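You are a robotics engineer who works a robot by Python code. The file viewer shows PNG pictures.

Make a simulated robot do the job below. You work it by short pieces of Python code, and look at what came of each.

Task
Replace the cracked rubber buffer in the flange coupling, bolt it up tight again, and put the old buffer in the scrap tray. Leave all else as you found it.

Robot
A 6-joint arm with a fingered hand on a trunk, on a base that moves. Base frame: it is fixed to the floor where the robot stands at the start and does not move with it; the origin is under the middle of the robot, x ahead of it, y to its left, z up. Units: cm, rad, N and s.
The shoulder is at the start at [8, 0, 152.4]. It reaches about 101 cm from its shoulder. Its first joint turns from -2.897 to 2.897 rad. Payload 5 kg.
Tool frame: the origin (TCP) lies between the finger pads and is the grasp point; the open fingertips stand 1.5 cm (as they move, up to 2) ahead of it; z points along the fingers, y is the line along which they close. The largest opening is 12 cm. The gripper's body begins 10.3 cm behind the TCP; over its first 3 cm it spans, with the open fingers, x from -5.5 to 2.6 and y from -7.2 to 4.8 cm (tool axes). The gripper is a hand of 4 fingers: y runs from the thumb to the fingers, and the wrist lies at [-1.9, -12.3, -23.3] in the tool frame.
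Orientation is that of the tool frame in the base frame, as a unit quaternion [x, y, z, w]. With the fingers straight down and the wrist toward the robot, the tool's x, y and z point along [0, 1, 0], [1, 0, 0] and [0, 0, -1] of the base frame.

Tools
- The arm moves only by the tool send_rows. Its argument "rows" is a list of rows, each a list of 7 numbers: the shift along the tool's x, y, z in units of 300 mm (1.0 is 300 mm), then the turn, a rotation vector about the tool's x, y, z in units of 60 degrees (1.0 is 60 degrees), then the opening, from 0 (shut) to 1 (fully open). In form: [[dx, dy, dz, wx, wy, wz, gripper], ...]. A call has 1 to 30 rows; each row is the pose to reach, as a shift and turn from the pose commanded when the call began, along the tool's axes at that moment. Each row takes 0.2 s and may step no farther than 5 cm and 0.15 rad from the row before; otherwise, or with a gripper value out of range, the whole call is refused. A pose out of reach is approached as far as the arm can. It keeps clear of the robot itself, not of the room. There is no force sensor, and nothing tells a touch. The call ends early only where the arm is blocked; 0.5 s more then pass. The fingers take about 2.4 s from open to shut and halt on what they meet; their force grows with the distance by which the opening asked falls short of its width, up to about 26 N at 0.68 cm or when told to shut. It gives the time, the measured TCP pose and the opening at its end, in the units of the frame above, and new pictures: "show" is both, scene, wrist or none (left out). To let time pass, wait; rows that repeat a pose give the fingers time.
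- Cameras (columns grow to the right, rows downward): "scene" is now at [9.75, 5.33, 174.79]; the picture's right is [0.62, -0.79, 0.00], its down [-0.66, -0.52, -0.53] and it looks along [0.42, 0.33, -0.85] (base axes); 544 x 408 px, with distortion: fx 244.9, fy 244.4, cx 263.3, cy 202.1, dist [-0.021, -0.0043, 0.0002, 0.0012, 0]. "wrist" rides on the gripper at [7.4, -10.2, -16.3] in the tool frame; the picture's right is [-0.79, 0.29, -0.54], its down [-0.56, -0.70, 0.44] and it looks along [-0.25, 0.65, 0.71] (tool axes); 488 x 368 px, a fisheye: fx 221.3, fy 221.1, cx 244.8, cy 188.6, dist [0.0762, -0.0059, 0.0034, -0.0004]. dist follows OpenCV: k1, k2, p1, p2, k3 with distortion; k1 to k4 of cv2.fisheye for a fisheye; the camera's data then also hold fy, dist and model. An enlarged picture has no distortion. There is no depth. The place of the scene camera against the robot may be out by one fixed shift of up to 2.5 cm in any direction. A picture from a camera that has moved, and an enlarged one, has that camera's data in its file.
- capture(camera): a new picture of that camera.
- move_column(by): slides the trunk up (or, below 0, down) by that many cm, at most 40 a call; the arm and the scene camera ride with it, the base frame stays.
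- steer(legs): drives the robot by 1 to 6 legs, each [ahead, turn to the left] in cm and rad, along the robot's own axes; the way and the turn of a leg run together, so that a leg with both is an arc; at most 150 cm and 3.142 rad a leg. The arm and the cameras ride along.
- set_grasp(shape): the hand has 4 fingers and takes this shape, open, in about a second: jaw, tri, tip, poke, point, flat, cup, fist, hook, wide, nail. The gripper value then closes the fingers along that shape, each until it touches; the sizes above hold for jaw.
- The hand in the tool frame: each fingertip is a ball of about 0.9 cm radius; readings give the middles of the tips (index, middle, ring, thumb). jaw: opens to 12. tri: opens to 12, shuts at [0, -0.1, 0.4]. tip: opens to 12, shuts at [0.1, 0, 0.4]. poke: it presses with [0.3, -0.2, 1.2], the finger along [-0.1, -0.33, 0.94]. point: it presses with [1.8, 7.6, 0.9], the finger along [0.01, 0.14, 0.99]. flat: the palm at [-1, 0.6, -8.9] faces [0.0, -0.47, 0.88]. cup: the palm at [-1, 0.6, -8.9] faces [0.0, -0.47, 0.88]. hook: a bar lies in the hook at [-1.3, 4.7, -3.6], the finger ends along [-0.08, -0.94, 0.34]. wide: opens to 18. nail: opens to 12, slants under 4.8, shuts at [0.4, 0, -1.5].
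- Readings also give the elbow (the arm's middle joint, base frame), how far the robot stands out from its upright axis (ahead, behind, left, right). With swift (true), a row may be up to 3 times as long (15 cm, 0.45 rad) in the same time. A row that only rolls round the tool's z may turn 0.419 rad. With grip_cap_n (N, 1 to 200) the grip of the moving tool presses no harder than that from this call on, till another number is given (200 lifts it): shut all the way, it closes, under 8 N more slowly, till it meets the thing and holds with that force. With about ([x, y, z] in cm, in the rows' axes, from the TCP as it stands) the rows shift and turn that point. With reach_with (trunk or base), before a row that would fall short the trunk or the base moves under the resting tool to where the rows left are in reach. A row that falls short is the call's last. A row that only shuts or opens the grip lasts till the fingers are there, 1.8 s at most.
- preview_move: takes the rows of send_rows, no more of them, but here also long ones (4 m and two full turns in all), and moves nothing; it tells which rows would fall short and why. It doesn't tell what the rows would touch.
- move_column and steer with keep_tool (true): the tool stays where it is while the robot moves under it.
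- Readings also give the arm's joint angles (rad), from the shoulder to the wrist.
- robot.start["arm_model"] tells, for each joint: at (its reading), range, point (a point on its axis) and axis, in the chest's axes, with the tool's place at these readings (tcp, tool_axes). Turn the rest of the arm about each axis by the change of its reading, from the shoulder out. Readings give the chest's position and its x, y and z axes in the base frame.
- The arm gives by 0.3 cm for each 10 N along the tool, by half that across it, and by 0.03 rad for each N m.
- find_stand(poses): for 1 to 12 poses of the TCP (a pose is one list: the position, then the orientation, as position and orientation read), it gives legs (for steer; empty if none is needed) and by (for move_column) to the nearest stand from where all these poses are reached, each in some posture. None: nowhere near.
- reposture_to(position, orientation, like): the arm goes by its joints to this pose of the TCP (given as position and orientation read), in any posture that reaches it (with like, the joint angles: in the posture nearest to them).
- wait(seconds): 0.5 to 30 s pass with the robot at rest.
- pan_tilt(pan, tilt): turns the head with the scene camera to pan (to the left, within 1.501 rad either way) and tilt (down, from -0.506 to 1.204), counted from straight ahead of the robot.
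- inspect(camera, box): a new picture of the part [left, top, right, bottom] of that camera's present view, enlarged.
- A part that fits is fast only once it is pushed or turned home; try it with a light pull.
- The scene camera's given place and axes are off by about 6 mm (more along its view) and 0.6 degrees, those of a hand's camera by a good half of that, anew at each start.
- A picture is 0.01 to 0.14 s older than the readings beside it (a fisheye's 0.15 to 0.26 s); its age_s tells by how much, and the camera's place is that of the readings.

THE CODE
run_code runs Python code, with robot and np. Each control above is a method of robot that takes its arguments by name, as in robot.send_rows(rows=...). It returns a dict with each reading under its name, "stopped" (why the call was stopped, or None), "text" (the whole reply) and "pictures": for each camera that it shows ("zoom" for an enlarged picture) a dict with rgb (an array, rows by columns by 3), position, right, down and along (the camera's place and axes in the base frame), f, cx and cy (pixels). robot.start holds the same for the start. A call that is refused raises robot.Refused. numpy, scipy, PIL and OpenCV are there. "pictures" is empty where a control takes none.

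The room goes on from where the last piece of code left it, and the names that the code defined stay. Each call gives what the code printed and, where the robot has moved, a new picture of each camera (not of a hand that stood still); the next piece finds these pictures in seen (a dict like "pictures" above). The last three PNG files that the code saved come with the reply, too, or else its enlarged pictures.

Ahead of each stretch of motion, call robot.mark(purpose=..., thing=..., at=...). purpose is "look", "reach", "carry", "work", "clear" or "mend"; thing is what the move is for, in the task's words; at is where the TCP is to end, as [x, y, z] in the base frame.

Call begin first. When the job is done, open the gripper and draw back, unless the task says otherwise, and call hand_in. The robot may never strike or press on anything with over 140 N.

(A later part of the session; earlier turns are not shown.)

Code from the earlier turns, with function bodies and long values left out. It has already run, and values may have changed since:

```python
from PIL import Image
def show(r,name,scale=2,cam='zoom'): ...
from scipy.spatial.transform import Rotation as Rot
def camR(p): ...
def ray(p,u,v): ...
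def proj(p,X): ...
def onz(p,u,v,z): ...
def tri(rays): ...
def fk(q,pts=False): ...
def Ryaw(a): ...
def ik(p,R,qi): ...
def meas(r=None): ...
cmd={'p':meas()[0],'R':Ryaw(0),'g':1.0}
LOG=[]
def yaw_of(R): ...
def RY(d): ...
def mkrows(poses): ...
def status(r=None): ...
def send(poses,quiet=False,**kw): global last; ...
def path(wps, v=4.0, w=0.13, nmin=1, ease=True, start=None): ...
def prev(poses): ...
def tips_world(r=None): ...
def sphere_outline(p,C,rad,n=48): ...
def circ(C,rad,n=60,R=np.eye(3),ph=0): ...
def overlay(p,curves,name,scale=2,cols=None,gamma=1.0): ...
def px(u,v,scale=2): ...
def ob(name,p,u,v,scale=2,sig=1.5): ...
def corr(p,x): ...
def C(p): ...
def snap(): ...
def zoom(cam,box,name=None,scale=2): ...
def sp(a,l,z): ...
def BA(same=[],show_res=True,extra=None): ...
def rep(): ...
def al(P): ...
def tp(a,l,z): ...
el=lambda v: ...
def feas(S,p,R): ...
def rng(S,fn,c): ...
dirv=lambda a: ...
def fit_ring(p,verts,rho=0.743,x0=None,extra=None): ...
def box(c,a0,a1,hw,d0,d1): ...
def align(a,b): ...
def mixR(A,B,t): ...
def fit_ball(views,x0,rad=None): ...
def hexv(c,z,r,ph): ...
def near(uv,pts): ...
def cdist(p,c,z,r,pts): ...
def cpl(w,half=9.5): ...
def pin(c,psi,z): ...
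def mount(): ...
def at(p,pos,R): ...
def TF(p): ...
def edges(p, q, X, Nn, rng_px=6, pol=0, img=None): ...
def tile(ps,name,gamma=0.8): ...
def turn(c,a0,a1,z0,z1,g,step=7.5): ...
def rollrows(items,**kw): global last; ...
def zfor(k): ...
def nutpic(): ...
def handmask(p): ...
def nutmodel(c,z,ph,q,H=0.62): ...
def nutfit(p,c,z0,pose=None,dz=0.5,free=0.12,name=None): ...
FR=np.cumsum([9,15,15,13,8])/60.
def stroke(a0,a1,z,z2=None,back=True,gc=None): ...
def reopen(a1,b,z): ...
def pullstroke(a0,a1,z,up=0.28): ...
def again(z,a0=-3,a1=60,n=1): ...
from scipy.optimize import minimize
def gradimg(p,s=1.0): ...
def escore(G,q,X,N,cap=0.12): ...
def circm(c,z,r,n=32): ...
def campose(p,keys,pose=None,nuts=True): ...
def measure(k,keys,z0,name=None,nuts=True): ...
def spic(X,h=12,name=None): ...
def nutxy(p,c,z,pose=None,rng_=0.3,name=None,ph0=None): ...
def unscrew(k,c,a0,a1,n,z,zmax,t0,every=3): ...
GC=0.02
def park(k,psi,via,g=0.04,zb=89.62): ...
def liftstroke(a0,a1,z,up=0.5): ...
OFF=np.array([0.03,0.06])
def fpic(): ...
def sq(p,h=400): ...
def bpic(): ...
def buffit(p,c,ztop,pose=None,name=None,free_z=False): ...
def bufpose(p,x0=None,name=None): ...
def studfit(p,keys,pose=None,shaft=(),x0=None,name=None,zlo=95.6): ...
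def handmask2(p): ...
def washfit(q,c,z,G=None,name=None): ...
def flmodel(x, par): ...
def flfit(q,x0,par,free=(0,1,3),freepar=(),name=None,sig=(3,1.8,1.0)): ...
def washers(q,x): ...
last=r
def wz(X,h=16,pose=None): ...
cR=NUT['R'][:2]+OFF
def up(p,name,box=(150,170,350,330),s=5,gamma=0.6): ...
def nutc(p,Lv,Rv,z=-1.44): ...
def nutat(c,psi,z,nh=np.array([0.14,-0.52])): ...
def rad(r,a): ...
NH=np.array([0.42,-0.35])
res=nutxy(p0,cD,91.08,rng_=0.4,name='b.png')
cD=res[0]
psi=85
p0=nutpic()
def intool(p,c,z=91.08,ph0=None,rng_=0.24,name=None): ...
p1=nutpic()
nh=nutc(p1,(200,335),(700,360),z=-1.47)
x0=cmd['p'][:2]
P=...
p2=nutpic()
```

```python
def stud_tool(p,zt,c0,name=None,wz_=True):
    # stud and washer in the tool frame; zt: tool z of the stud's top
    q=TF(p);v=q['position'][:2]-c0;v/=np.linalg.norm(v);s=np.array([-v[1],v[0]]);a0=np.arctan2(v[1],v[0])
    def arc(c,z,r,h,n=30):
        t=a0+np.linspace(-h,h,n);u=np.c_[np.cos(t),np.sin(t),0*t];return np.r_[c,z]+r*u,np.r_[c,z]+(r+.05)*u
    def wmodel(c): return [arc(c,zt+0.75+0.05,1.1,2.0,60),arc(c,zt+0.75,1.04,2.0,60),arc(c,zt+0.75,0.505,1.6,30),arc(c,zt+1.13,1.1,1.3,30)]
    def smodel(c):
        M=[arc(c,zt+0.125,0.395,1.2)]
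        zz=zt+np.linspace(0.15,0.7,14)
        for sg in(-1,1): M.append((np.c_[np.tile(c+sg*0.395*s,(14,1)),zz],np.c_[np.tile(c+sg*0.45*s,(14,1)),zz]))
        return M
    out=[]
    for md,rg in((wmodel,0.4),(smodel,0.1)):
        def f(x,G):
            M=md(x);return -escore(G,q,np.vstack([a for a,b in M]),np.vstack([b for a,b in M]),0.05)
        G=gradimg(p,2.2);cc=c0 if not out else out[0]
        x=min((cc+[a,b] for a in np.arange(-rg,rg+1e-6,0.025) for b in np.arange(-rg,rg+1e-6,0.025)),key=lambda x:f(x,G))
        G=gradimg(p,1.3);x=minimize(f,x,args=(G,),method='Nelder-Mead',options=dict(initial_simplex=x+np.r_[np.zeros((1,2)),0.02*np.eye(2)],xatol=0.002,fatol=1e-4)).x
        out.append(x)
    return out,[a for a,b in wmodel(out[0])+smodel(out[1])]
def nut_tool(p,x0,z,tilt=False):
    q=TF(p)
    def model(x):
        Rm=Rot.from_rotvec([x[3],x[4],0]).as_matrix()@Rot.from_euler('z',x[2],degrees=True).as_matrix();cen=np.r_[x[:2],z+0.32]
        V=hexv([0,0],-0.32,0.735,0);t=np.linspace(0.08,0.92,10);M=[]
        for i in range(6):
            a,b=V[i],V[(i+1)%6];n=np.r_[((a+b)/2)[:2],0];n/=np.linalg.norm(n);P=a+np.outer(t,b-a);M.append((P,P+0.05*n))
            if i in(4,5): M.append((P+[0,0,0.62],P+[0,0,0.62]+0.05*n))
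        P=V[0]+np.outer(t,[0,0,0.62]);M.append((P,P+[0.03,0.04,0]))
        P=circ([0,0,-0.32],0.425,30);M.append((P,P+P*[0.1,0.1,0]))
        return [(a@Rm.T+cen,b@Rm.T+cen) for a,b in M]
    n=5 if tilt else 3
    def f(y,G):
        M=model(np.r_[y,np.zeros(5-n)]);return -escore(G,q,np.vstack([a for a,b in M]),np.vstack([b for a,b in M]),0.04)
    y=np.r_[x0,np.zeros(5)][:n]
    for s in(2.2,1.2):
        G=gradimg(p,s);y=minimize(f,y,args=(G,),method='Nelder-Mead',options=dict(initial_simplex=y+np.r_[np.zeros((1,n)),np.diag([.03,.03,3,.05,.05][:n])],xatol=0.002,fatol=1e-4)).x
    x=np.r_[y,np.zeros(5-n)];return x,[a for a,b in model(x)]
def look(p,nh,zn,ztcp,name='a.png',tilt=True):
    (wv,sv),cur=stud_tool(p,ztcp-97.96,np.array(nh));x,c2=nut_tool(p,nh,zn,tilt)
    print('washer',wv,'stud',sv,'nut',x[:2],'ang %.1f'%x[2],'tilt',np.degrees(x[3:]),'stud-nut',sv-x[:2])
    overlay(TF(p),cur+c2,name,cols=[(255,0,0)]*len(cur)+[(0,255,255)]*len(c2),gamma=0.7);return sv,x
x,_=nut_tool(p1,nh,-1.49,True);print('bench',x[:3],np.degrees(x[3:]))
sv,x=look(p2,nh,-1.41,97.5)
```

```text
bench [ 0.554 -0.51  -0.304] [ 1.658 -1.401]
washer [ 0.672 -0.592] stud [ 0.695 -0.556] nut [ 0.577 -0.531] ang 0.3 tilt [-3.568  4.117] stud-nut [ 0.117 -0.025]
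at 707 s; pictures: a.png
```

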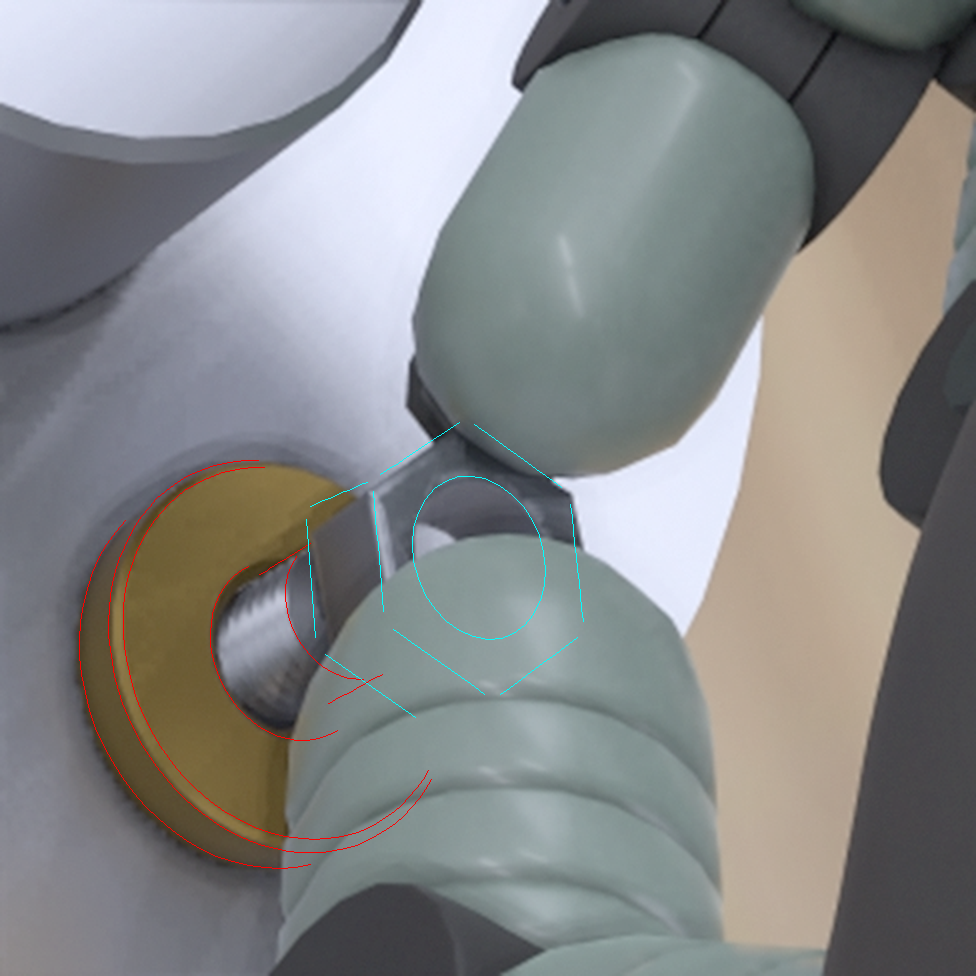

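```python
x,_=nut_tool(p2,nh,-1.41,False);print(x)
q=TF(p2);LB=onz(q,156.3,267.5,-0.79);LT=onz(q,185,246.3,-1.41);print(LB,LT)
def shift(dt,z,g=0.0,**kw):
    t=cmd['p']+cmd['R']@np.r_[dt,0];z0=cmd['p'][2]
    send([(np.r_[t[:2],(z0+z)/2],cmd['R'],g),(np.r_[t[:2],z],cmd['R'],g)],**kw)
shift([0.13,0.0],97.25);p3=nutpic();sv,x=look(p3,nh,-1.41,97.25,tilt=False)
```

```text
[ 0.551 -0.536  5.225  0.     0.   ]
[ 1.216 -0.592 -0.79 ] [ 1.251 -0.59  -1.41 ]
t 708.3 pos [44.57 67.89 97.42] yaw 59.98 z-axis [-0.003 -0.003 -1.   ] err [ 0.215 -0.113  0.17 ] grip 0.46 stopped None
washer [ 0.681 -0.64 ] stud [ 0.799 -0.572] nut [ 0.565 -0.512] ang -2.2 tilt [0. 0.] stud-nut [ 0.233 -0.06 ]
at 708 s; pictures: scene, wrist, a.png
```

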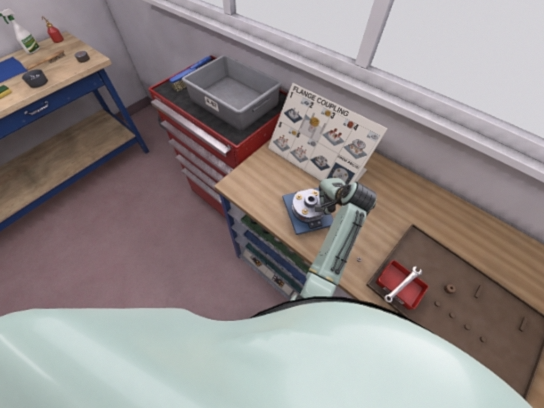

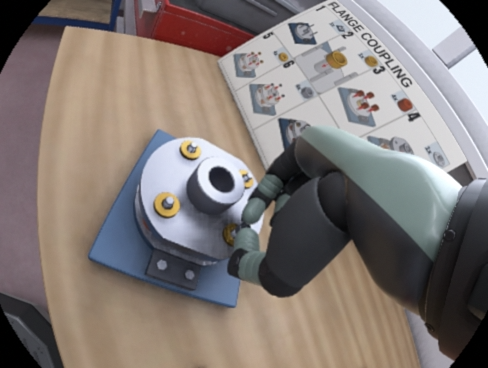

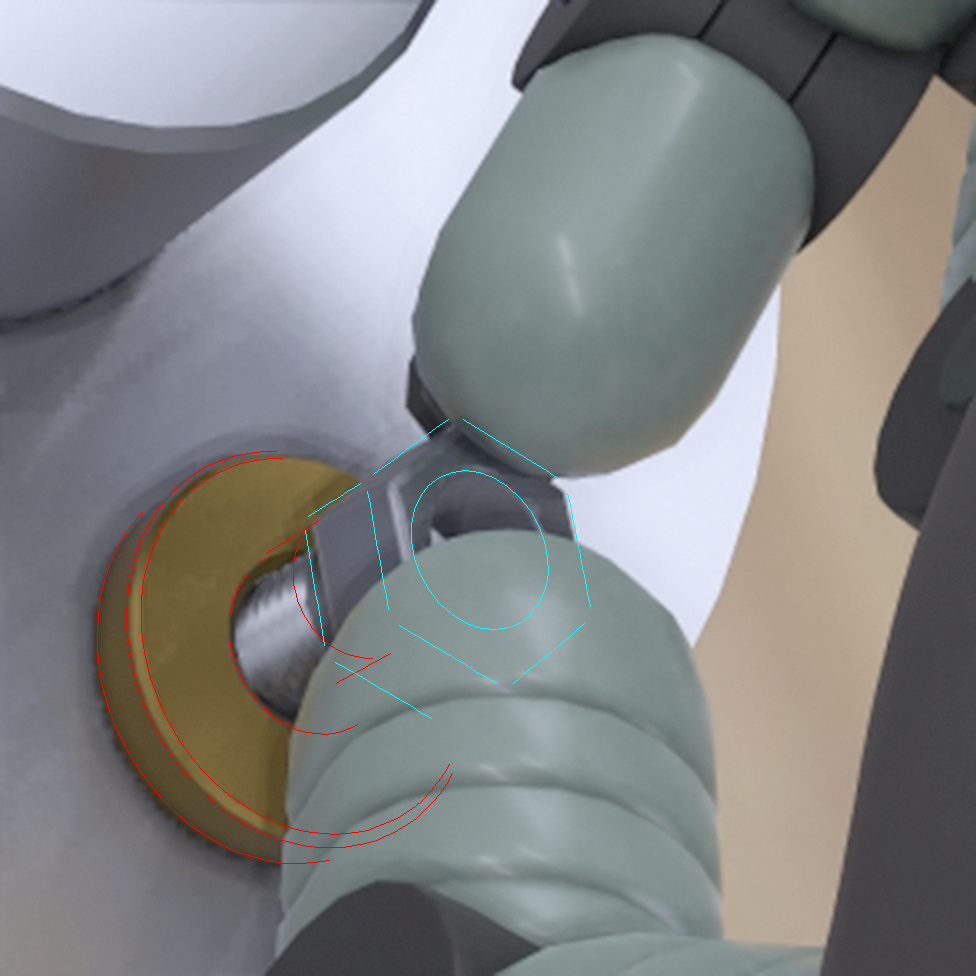

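```python
def npic(): return zoom('wrist',[230,214,254,238])
p4=nutpic()
def crop(p,box=(60,190,330,400),s=3,gamma=0.6):
    a=(255*(p['rgb']/255.)**gamma).astype(np.uint8);im=Image.fromarray(a).crop(box);return np.array(im.resize((im.width*s,im.height*s),Image.BICUBIC))
Image.fromarray(np.vstack([np.hstack([crop(p1),crop(p2)]),np.hstack([crop(p3),crop(p4)])])).save('a.png')
q=TF(p4);X0=np.array([0.6,-0.55,-0.5]);J=np.array([proj(q,X0+0.1*e)[0]-proj(q,X0)[0] for e in np.eye(3)]).T*10;print(J)
print([ (L['time_s'],L['position'],L['joint angles']) for L in LOG[-3:]])
```

```text
[[-74.427  27.938 -49.454]
 [-47.791 -77.376  28.38 ]]
[(704.3, [53.95, 72.09, 89.59], [-0.106, 0.668, 0.0, 0.703, 0.634, -1.129, -1.29]), (707.4, [44.63, 67.89, 97.52], [-0.161, 0.218, 0.0, 1.667, 0.351, -1.347, -0.579]), (708.3, [44.57, 67.89, 97.42], [-0.164, 0.216, 0.0, 1.669, 0.349, -1.346, -0.578])]
at 708 s; pictures: a.png
```

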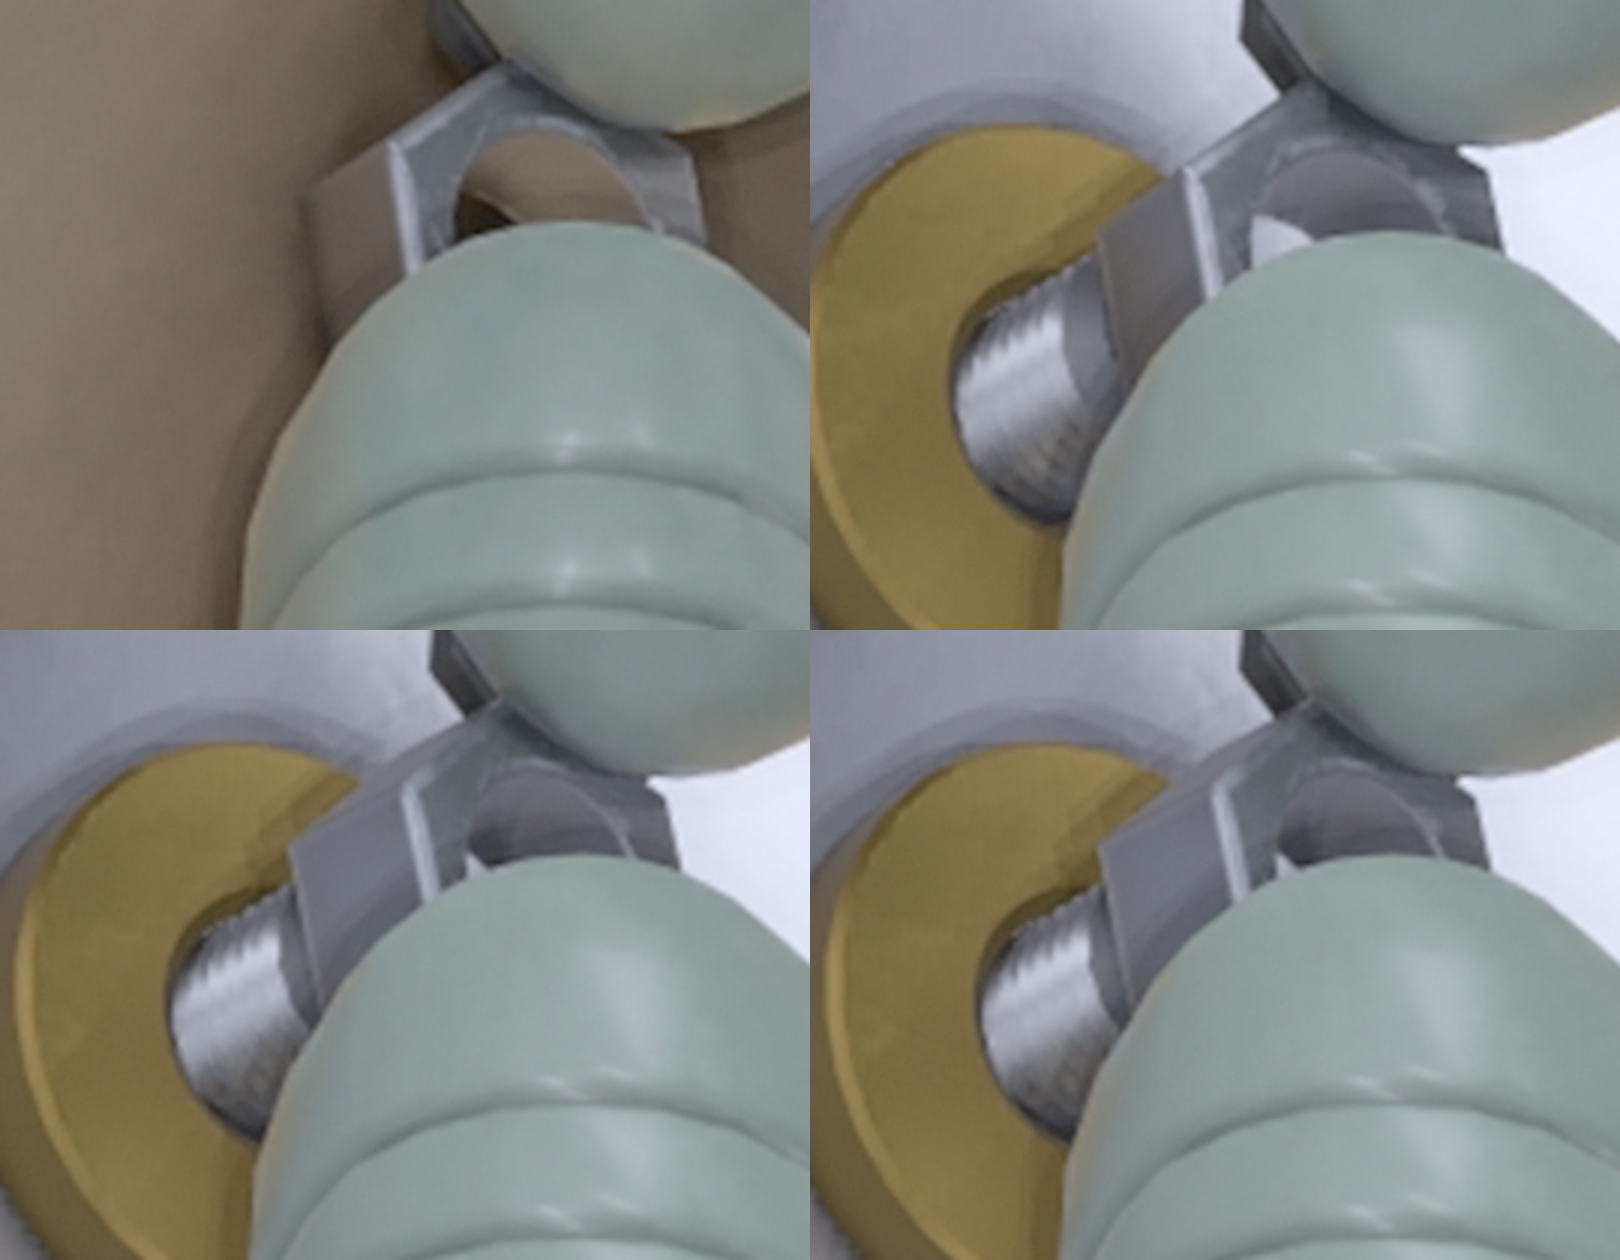

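```python
shift([0.21,-0.17],97.3);p5=nutpic();sv,x=look(p5,np.array([0.45,-0.4]),-1.2,97.35,tilt=True,name='b.png')
Image.fromarray(np.hstack([crop(p4),crop(p5)])).save('a.png')
```

```text
t 708.8 pos [44.34 67.85 97.32] yaw 59.98 z-axis [-0.003 -0.003 -1.   ] err [ 0.252 -0.111  0.02 ] grip 0.41 stopped None
washer [ 0.499 -0.414] stud [ 0.472 -0.297] nut [ 0.606 -0.455] ang -5.1 tilt [ 2.175 -0.677] stud-nut [-0.134  0.158]
at 709 s; pictures: scene, wrist, b.png, a.png
```

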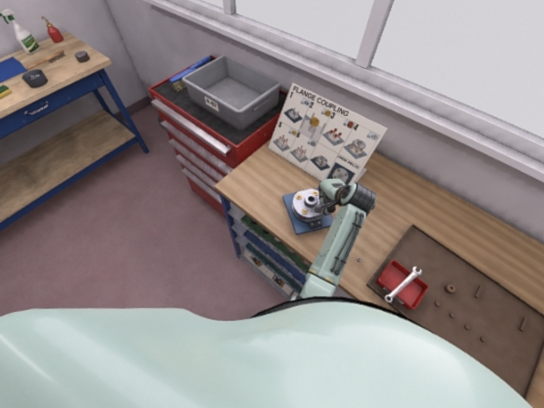

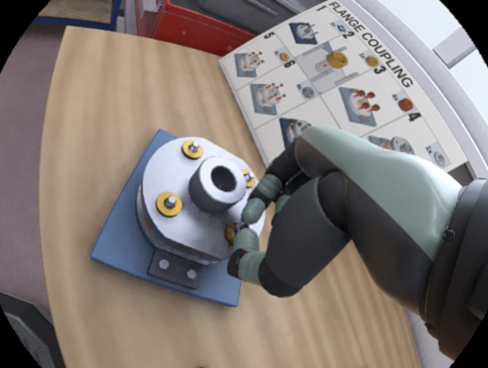

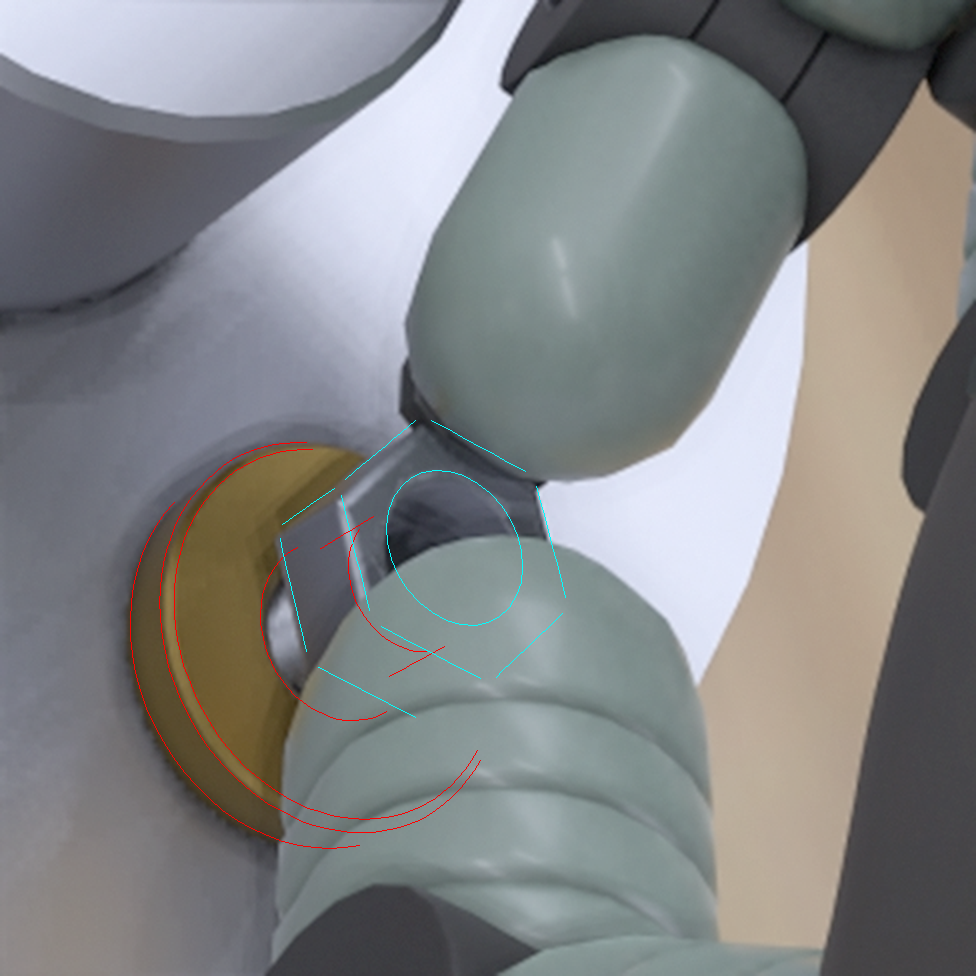

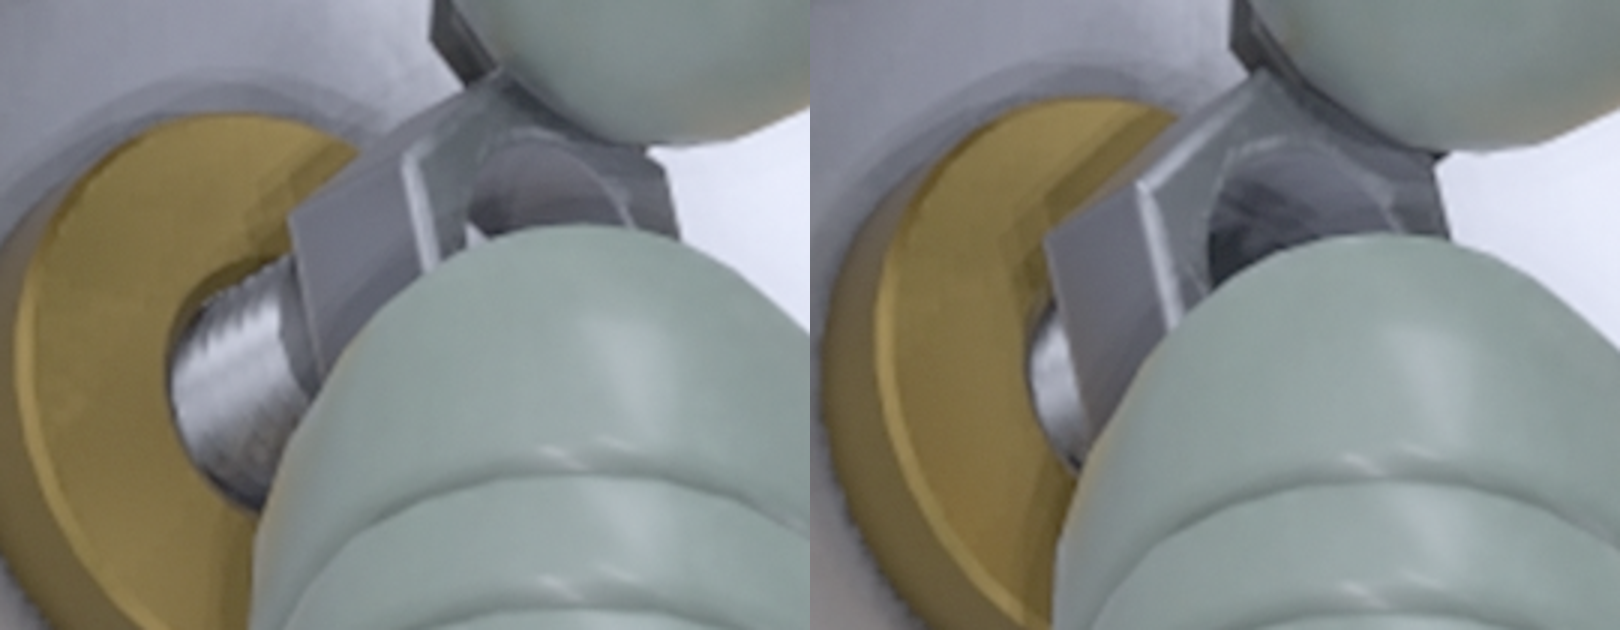

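```python
cmd['p']=cmd['p']+[0.11,-0.03,0]
def first(c,nh,a0,a1,z1,g=0.0,n=8):
    c0=(cmd['p']+cmd['R']@np.r_[nh,0])[:2];z0=cmd['p'][2];print('centre from',c0,'to',c)
    P=[]
    for t in np.arange(1,n+1)/n:
        a=a0+(a1-a0)*t;P.append((nutat(c0+(c-c0)*min(1,t*1.3),a,z0+(z1-z0)*min(1,t*1.5),nh),RY(a),g))
    send(P)
robot.mark(purpose='work',thing='nut',at=[float(v) for v in pin(cR,0,96.6)])
nh=np.array([0.5,-0.38]);first(cR,nh,60,0,97.12)
p6=nutpic();print(last['fingertips'])
send([(cmd['p'],cmd['R'],0.2)],quiet=True);p7=nutpic()
print(nutfit(p7,cR-OFF,98.35,dz=0.3,free=0.21,name='b.png'))
tile([p5,p6,p7],'f.png')
s=spic([*cR,98],5,'s.png')
```

```text
centre from [43.575 67.852] to [43.757 67.775]
t 710.8 pos [44.11 67.27 97.28] yaw -0.08 z-axis [-0.001 -0.004 -1.   ] err [-0.027 -0.005  0.16 ] grip 0.49 stopped None
[[0.45, 1.01, -1.36], [-1.06, -0.31, -6.67], [-3.28, -0.65, -7.61], [0.23, -1.63, -1.62]]
(98.39, 5.0, -0.13, 7.1)
at 712 s; pictures: scene, wrist, b.png, f.png, s.png
```

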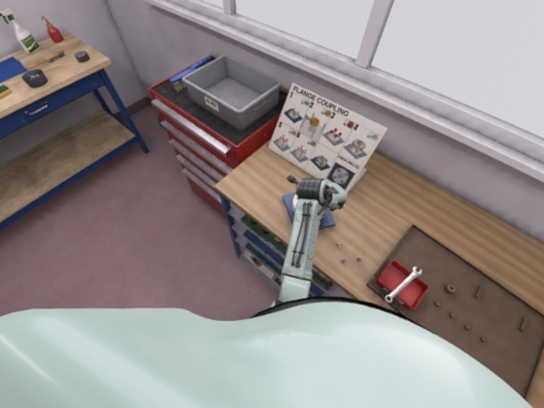

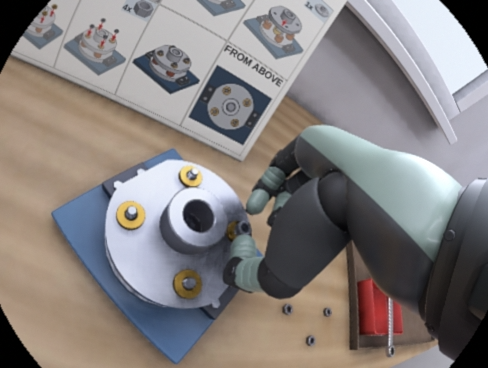

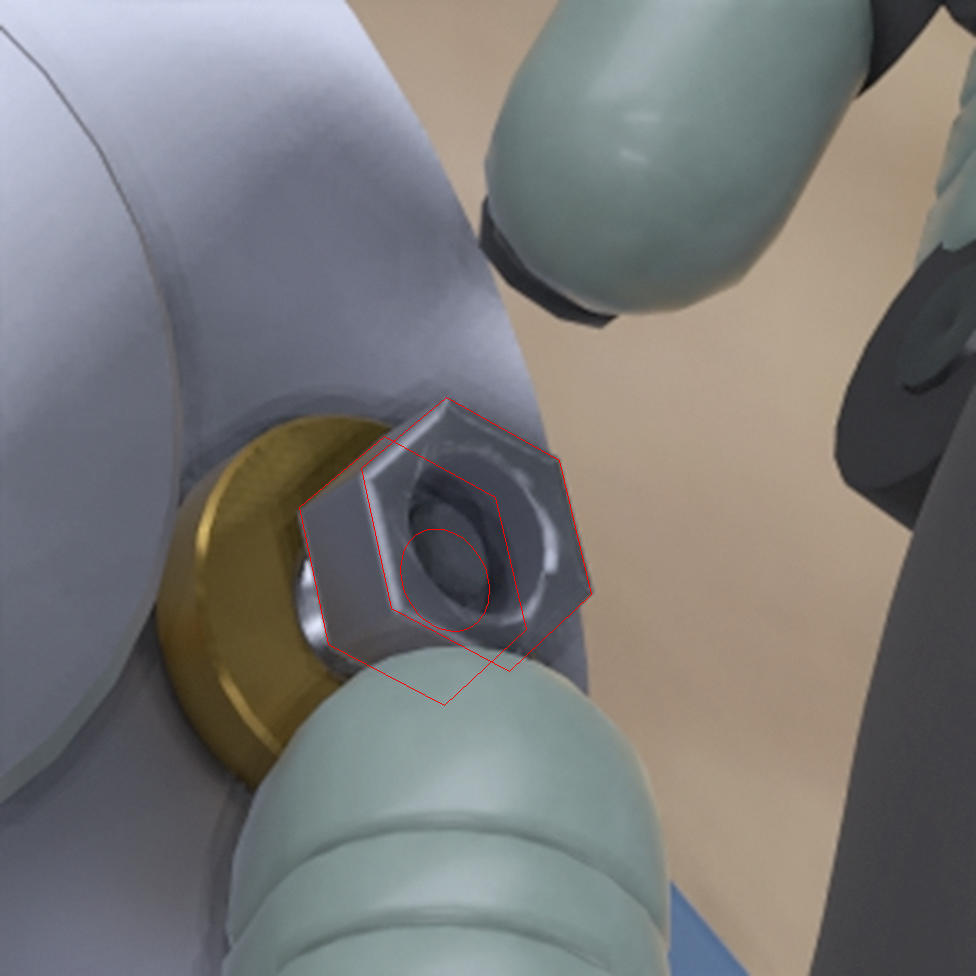

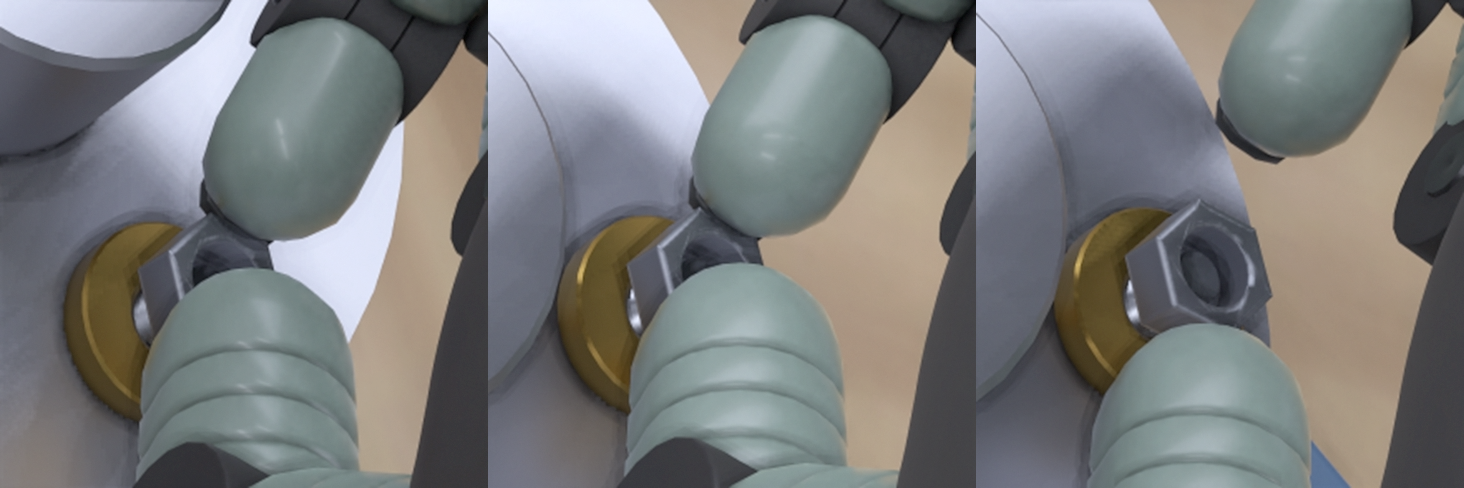

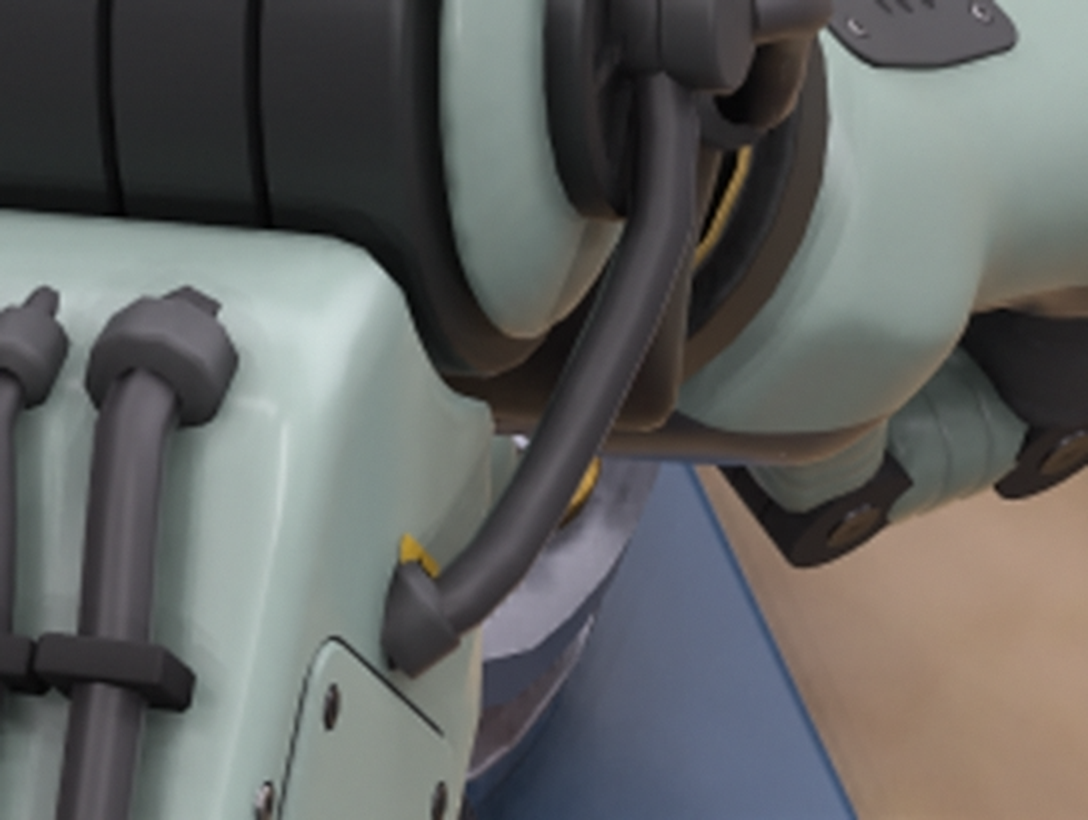

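```python
PO=np.array([0.42,-0.15,0.]);GO=0.18
def backto(c,a1,a0,z,nh):
    z0=cmd['p'][2]
    send([(nutat(c,a1+(a0-a1)*t,z0+(z-z0)*t,nh+(PO[:2]-nh)*min(1,1.5*t)),RY(a1+(a0-a1)*t),cmd['g']+(GO-cmd['g'])*0) for t in(0.2,0.52,0.83,1)],swift=True,quiet=True)
def screw(k,c,a0,a1,n,z,zmin,t0,every=2,cap=8,dz=0.021,gc=None):
    pics=[]
    for i in range(n):
        it=[]
        for j in range(2):
            z2=max(zmin,z-dz);it+=stroke(a0,a1,z,z2,gc=gc);z=z2;t0+=60
        rollrows(it,grip_cap_n=cap)
        if i%every==every-1 or i==n-1:
            status();pics.append(nutpic());print('turns %.2f'%(t0/360),nutfit(pics[-1],c-OFF,max(97.85,98.38-t0/360*0.125),dz=0.24,free=0.21))
    return pics,t0,z
print(FR)
backto(cR,0,61,96.95,nh);pa=nutpic();print(nutfit(pa,cR-OFF,98.35,dz=0.3,free=0.21))
pics,T,zz=screw('R',cR,61,0,2,96.95,96.55,60,every=1,cap=7)
tile([pa]+pics,'f.png')
```

```text
[0.15  0.4   0.65  0.867 1.   ]
(98.47, 5.0, -0.17, 7.7)
t 722.1 pos [44.26 67.73 96.9 ] yaw 61.04 z-axis [-0.006 -0.    -1.   ] err [ 0.063  0.028 -0.008] grip 2.15 stopped None
turns 0.50 (98.26, 11.0, 0.0, 7.3)
t 730.6 pos [44.25 67.69 96.74] yaw 60.82 z-axis [ 0.  0. -1.] err [ 0.053 -0.012 -0.126] grip 2.22 stopped None
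turns 0.83 (98.38, 12.0, -0.07, 7.5)
at 731 s; pictures: scene, wrist, f.png
```

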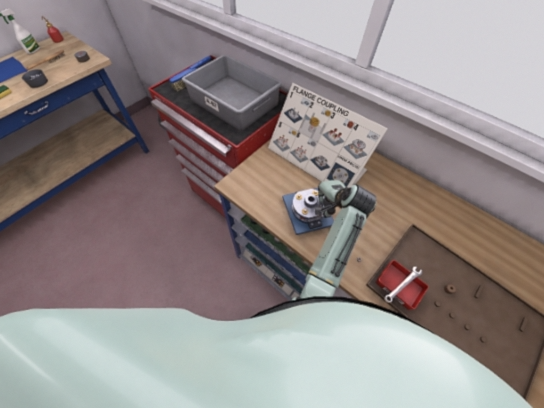

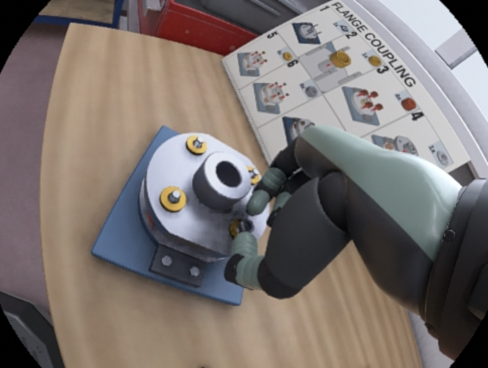

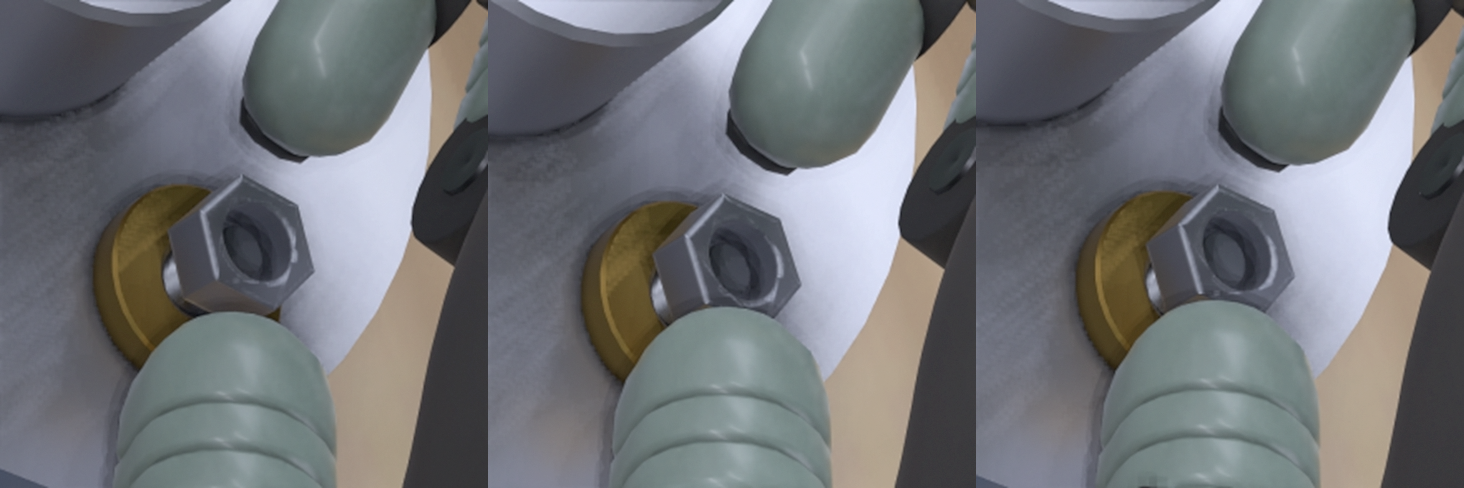

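```python
def gap(p,zn,name=None):
    # height of the nut's top, taken against its own washer in the same picture
    zt=cmd['p'][2]-97.96;q=TF(p);c0=PO[:2].copy();v=q['position'][:2]-c0;k=np.linalg.norm(v)/(16.3-1.2);v/=np.linalg.norm(v);a0=np.arctan2(v[1],v[0])+0.55
    def arc(c,z,r,h,n):
        t=a0+np.linspace(-h,h,n);u=np.c_[np.cos(t),np.sin(t),0*t];return np.r_[c,z]+r*u,np.r_[c,z]+(r+.05)*u
    def md(c): return [arc(c,zt+0.8,1.1,1.1,40),arc(c,zt+0.75,1.04,1.1,40),arc(c,zt+1.13,1.1,0.9,30)]
    def f(x,G):
        M=md(x);return -escore(G,q,np.vstack([a for a,b in M]),np.vstack([b for a,b in M]),0.05)
    G=gradimg(p,2.0);x=min((c0+[a,b] for a in np.arange(-.35,.36,0.025) for b in np.arange(-.35,.36,0.025)),key=lambda x:f(x,G))
    G=gradimg(p,1.2);w=minimize(f,x,args=(G,),method='Nelder-Mead',options=dict(initial_simplex=x+np.r_[np.zeros((1,2)),0.02*np.eye(2)],xatol=0.002,fatol=1e-4)).x
    cw=(cmd['p']+cmd['R']@np.r_[w,0])[:2];cn,ph,sc=nutxy(p,cw,zn,rng_=0.24);t=(cmd['R'].T@np.r_[cn-cmd['p'][:2],0])[:2]
    h=zn-((t-w)@v)/k
    if name: overlay(q,[a for a,b in md(w)]+[(hexv(cn,zn,0.745,ph-30)[[0,1,2,3,4,5,0]]-cmd['p'])@cmd['R']],name,gamma=0.7)
    return 'top %.2f flats %.1f washer in tool (%.2f %.2f)'%(h,ph,*w)
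print(gap(pics[-1],98.28,'a.png'))
def screw(k,c,a0,a1,n,z,zmin,t0,every=2,cap=8,dz=0.025,gc=None):
    pics=[]
    for i in range(n):
        it=[]
        for j in range(2):
            z2=max(zmin,z-dz);it+=stroke(a0,a1,z,z2,gc=gc);z=z2;t0+=60
        rollrows(it,grip_cap_n=cap)
        if i%every==every-1 or i==n-1:
            pics.append(nutpic());print('strokes %d'%(t0/60),'z %.2f'%z,'err',meas()[0]-cmd['p'],gap(pics[-1],max(97.85,98.38-t0/360*0.125)))
    return pics,t0,z
pics,T,zz=screw('R',cR,61,0,8,zz,96.55,T,every=2,cap=10)
tile(pics,'f.png')
```

```text
top 98.29 flats 11.1 washer in tool (0.42 -0.13)
strokes 9 z 96.77 err [ 0.013  0.028 -0.026] top 98.20 flats 12.6 washer in tool (0.43 -0.07)
strokes 13 z 96.67 err [-0.127  0.038 -0.076] top 98.11 flats 11.3 washer in tool (0.40 -0.17)
strokes 17 z 96.57 err [ 0.043 -0.022 -0.036] top 98.02 flats 10.8 washer in tool (0.39 -0.21)
strokes 21 z 96.55 err [-0.007 -0.012 -0.01 ] top 97.89 flats 11.5 washer in tool (0.39 -0.15)
at 799 s; pictures: scene, wrist, a.png, f.png
```

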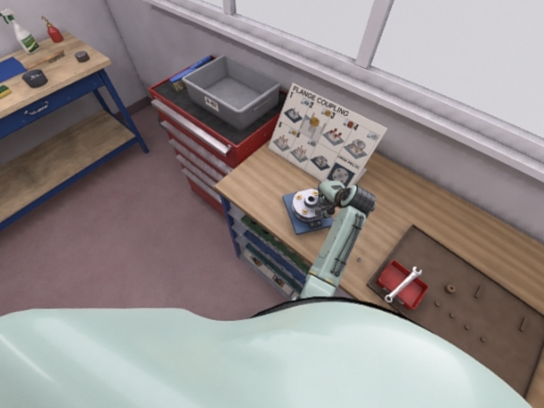

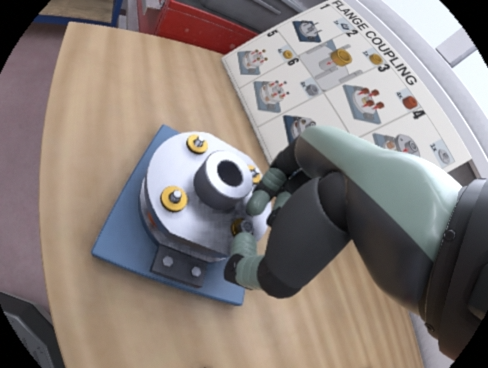

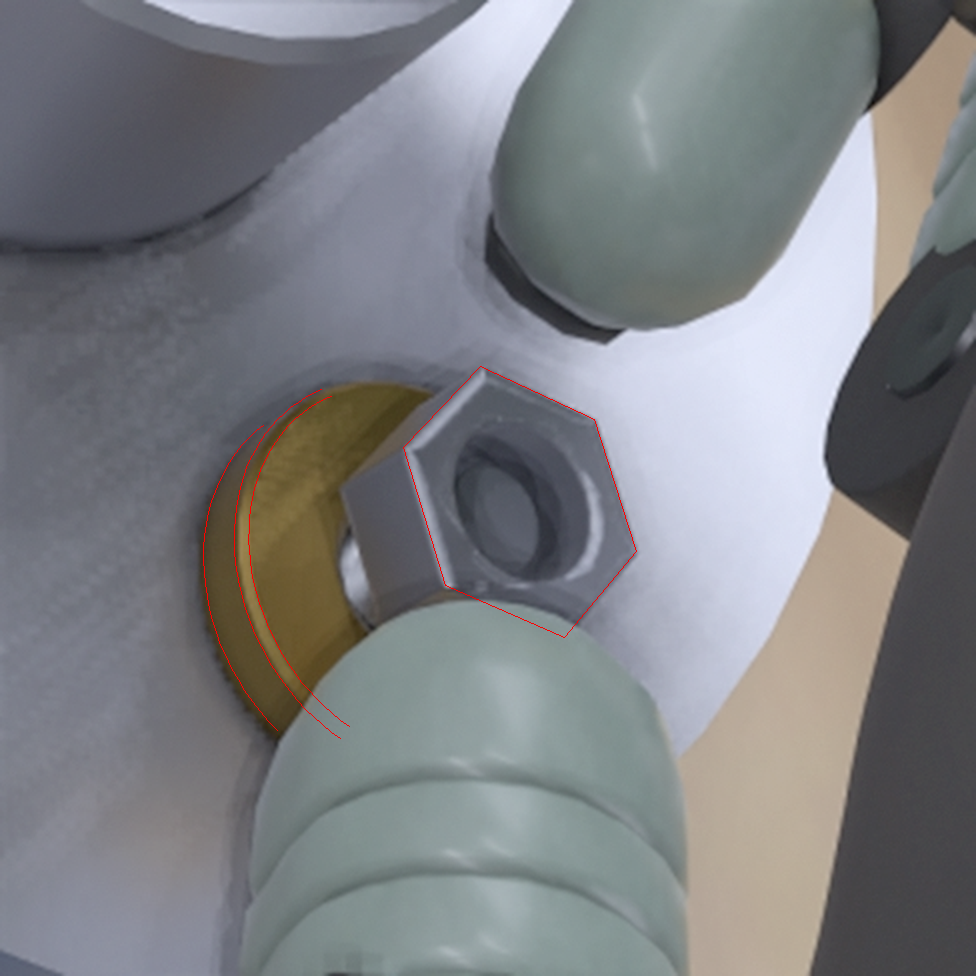

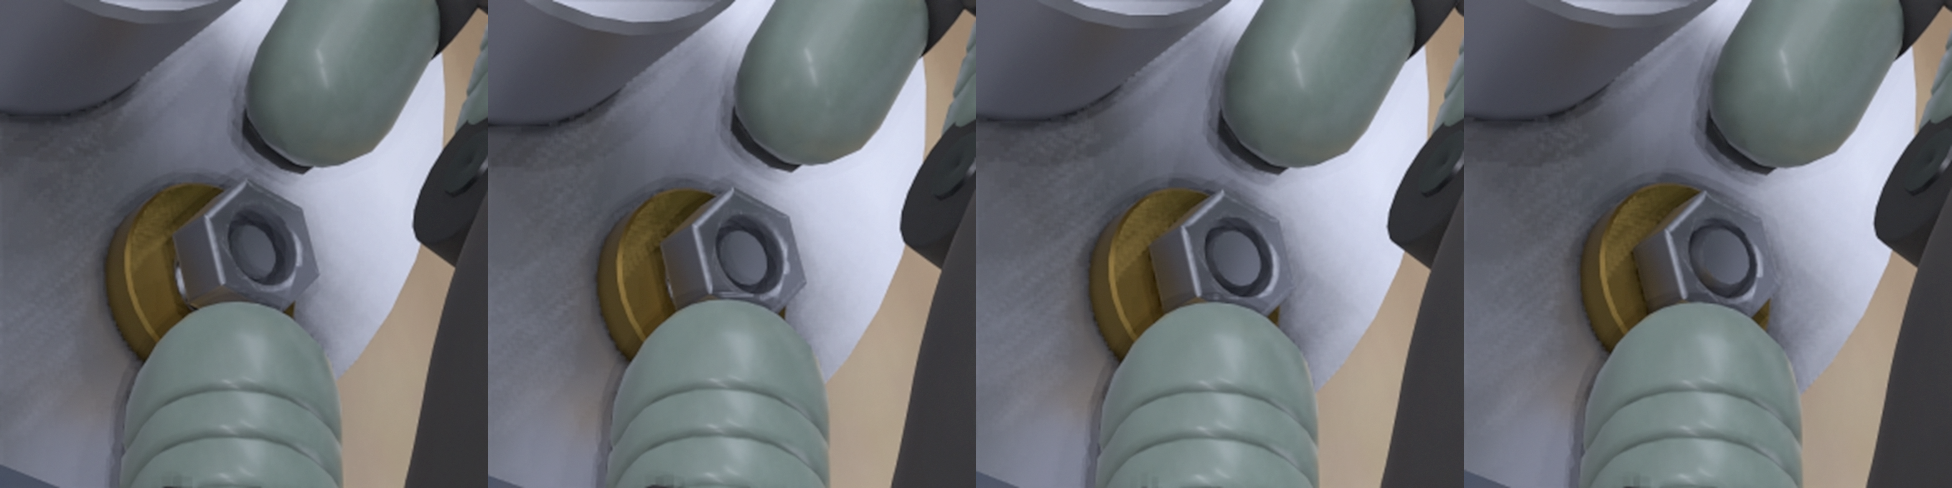

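```python
def teststroke(a0,a1,z,cap,back=True,gc=None):
    gc=GC if gc is None else gc;am=(a0+a1)/2
    rollrows([(a0,z,gc)]+[(a0+(am-a0)*t,z,gc) for t in(0.3,0.7,1)],grip_cap_n=cap);pm=nutpic();gw=last['grip_width'];ym=yaw_of(meas()[1])
    rollrows([(am+(a1-am)*t,z,gc) for t in(0.3,0.7,1)]+([(a1,z,GO)]+[(a1+((a0 if back is True else back)-a1)*t,z,GO) for t in(0.2,0.52,0.83,1)] if back is not False else [(a1,z,GO)]),grip_cap_n=cap)
    pe=nutpic();print('mid: grip %.2f yaw %.1f |'%(gw,ym),gap(pe,97.85));return pm,pe
def grid(pairs,name='f.png',box=(100,130,380,360)):
    cr=lambda p:crop(p,box,2,0.75)
    Image.fromarray(np.vstack([np.hstack([cr(a) for a,b in pairs]),np.hstack([cr(b) for a,b in pairs])])).save(name)
prs=[teststroke(61,0,96.55,14) for i in range(2)];grid(prs)
```

```text
mid: grip 0.61 yaw 30.0 | top 97.86 flats 12.3 washer in tool (0.47 -0.09)
mid: grip 0.57 yaw 29.8 | top 97.90 flats 27.9 washer in tool (0.39 -0.25)
at 809 s; pictures: scene, wrist, f.png
```

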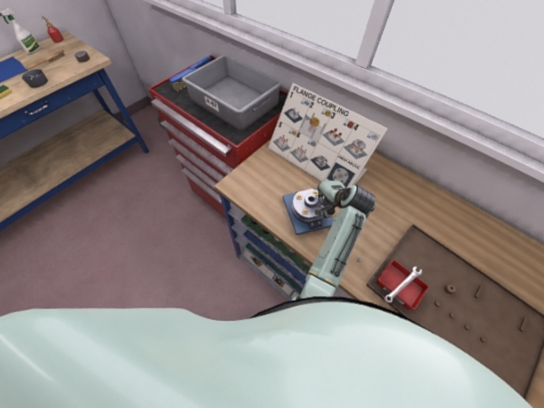

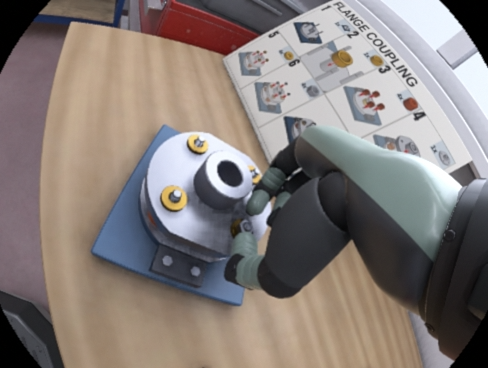

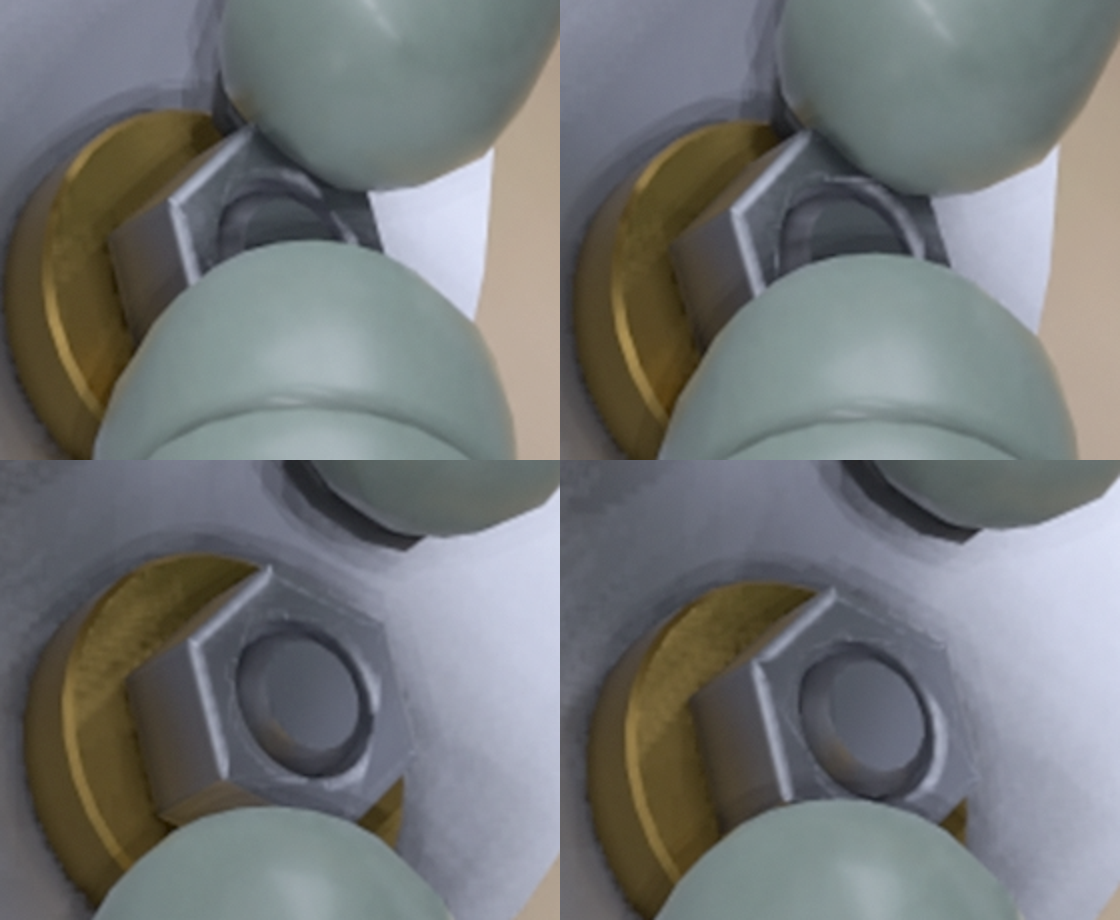

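```python
prs=[teststroke(61,0,96.55,22,gc=0.0) for i in range(2)];grid(prs)
```

```text
mid: grip 0.49 yaw 30.2 | top 97.89 flats 17.5 washer in tool (0.38 -0.14)
mid: grip 0.66 yaw 30.1 | top 97.87 flats 20.3 washer in tool (0.40 -0.12)
at 820 s; pictures: scene, wrist, f.png
```

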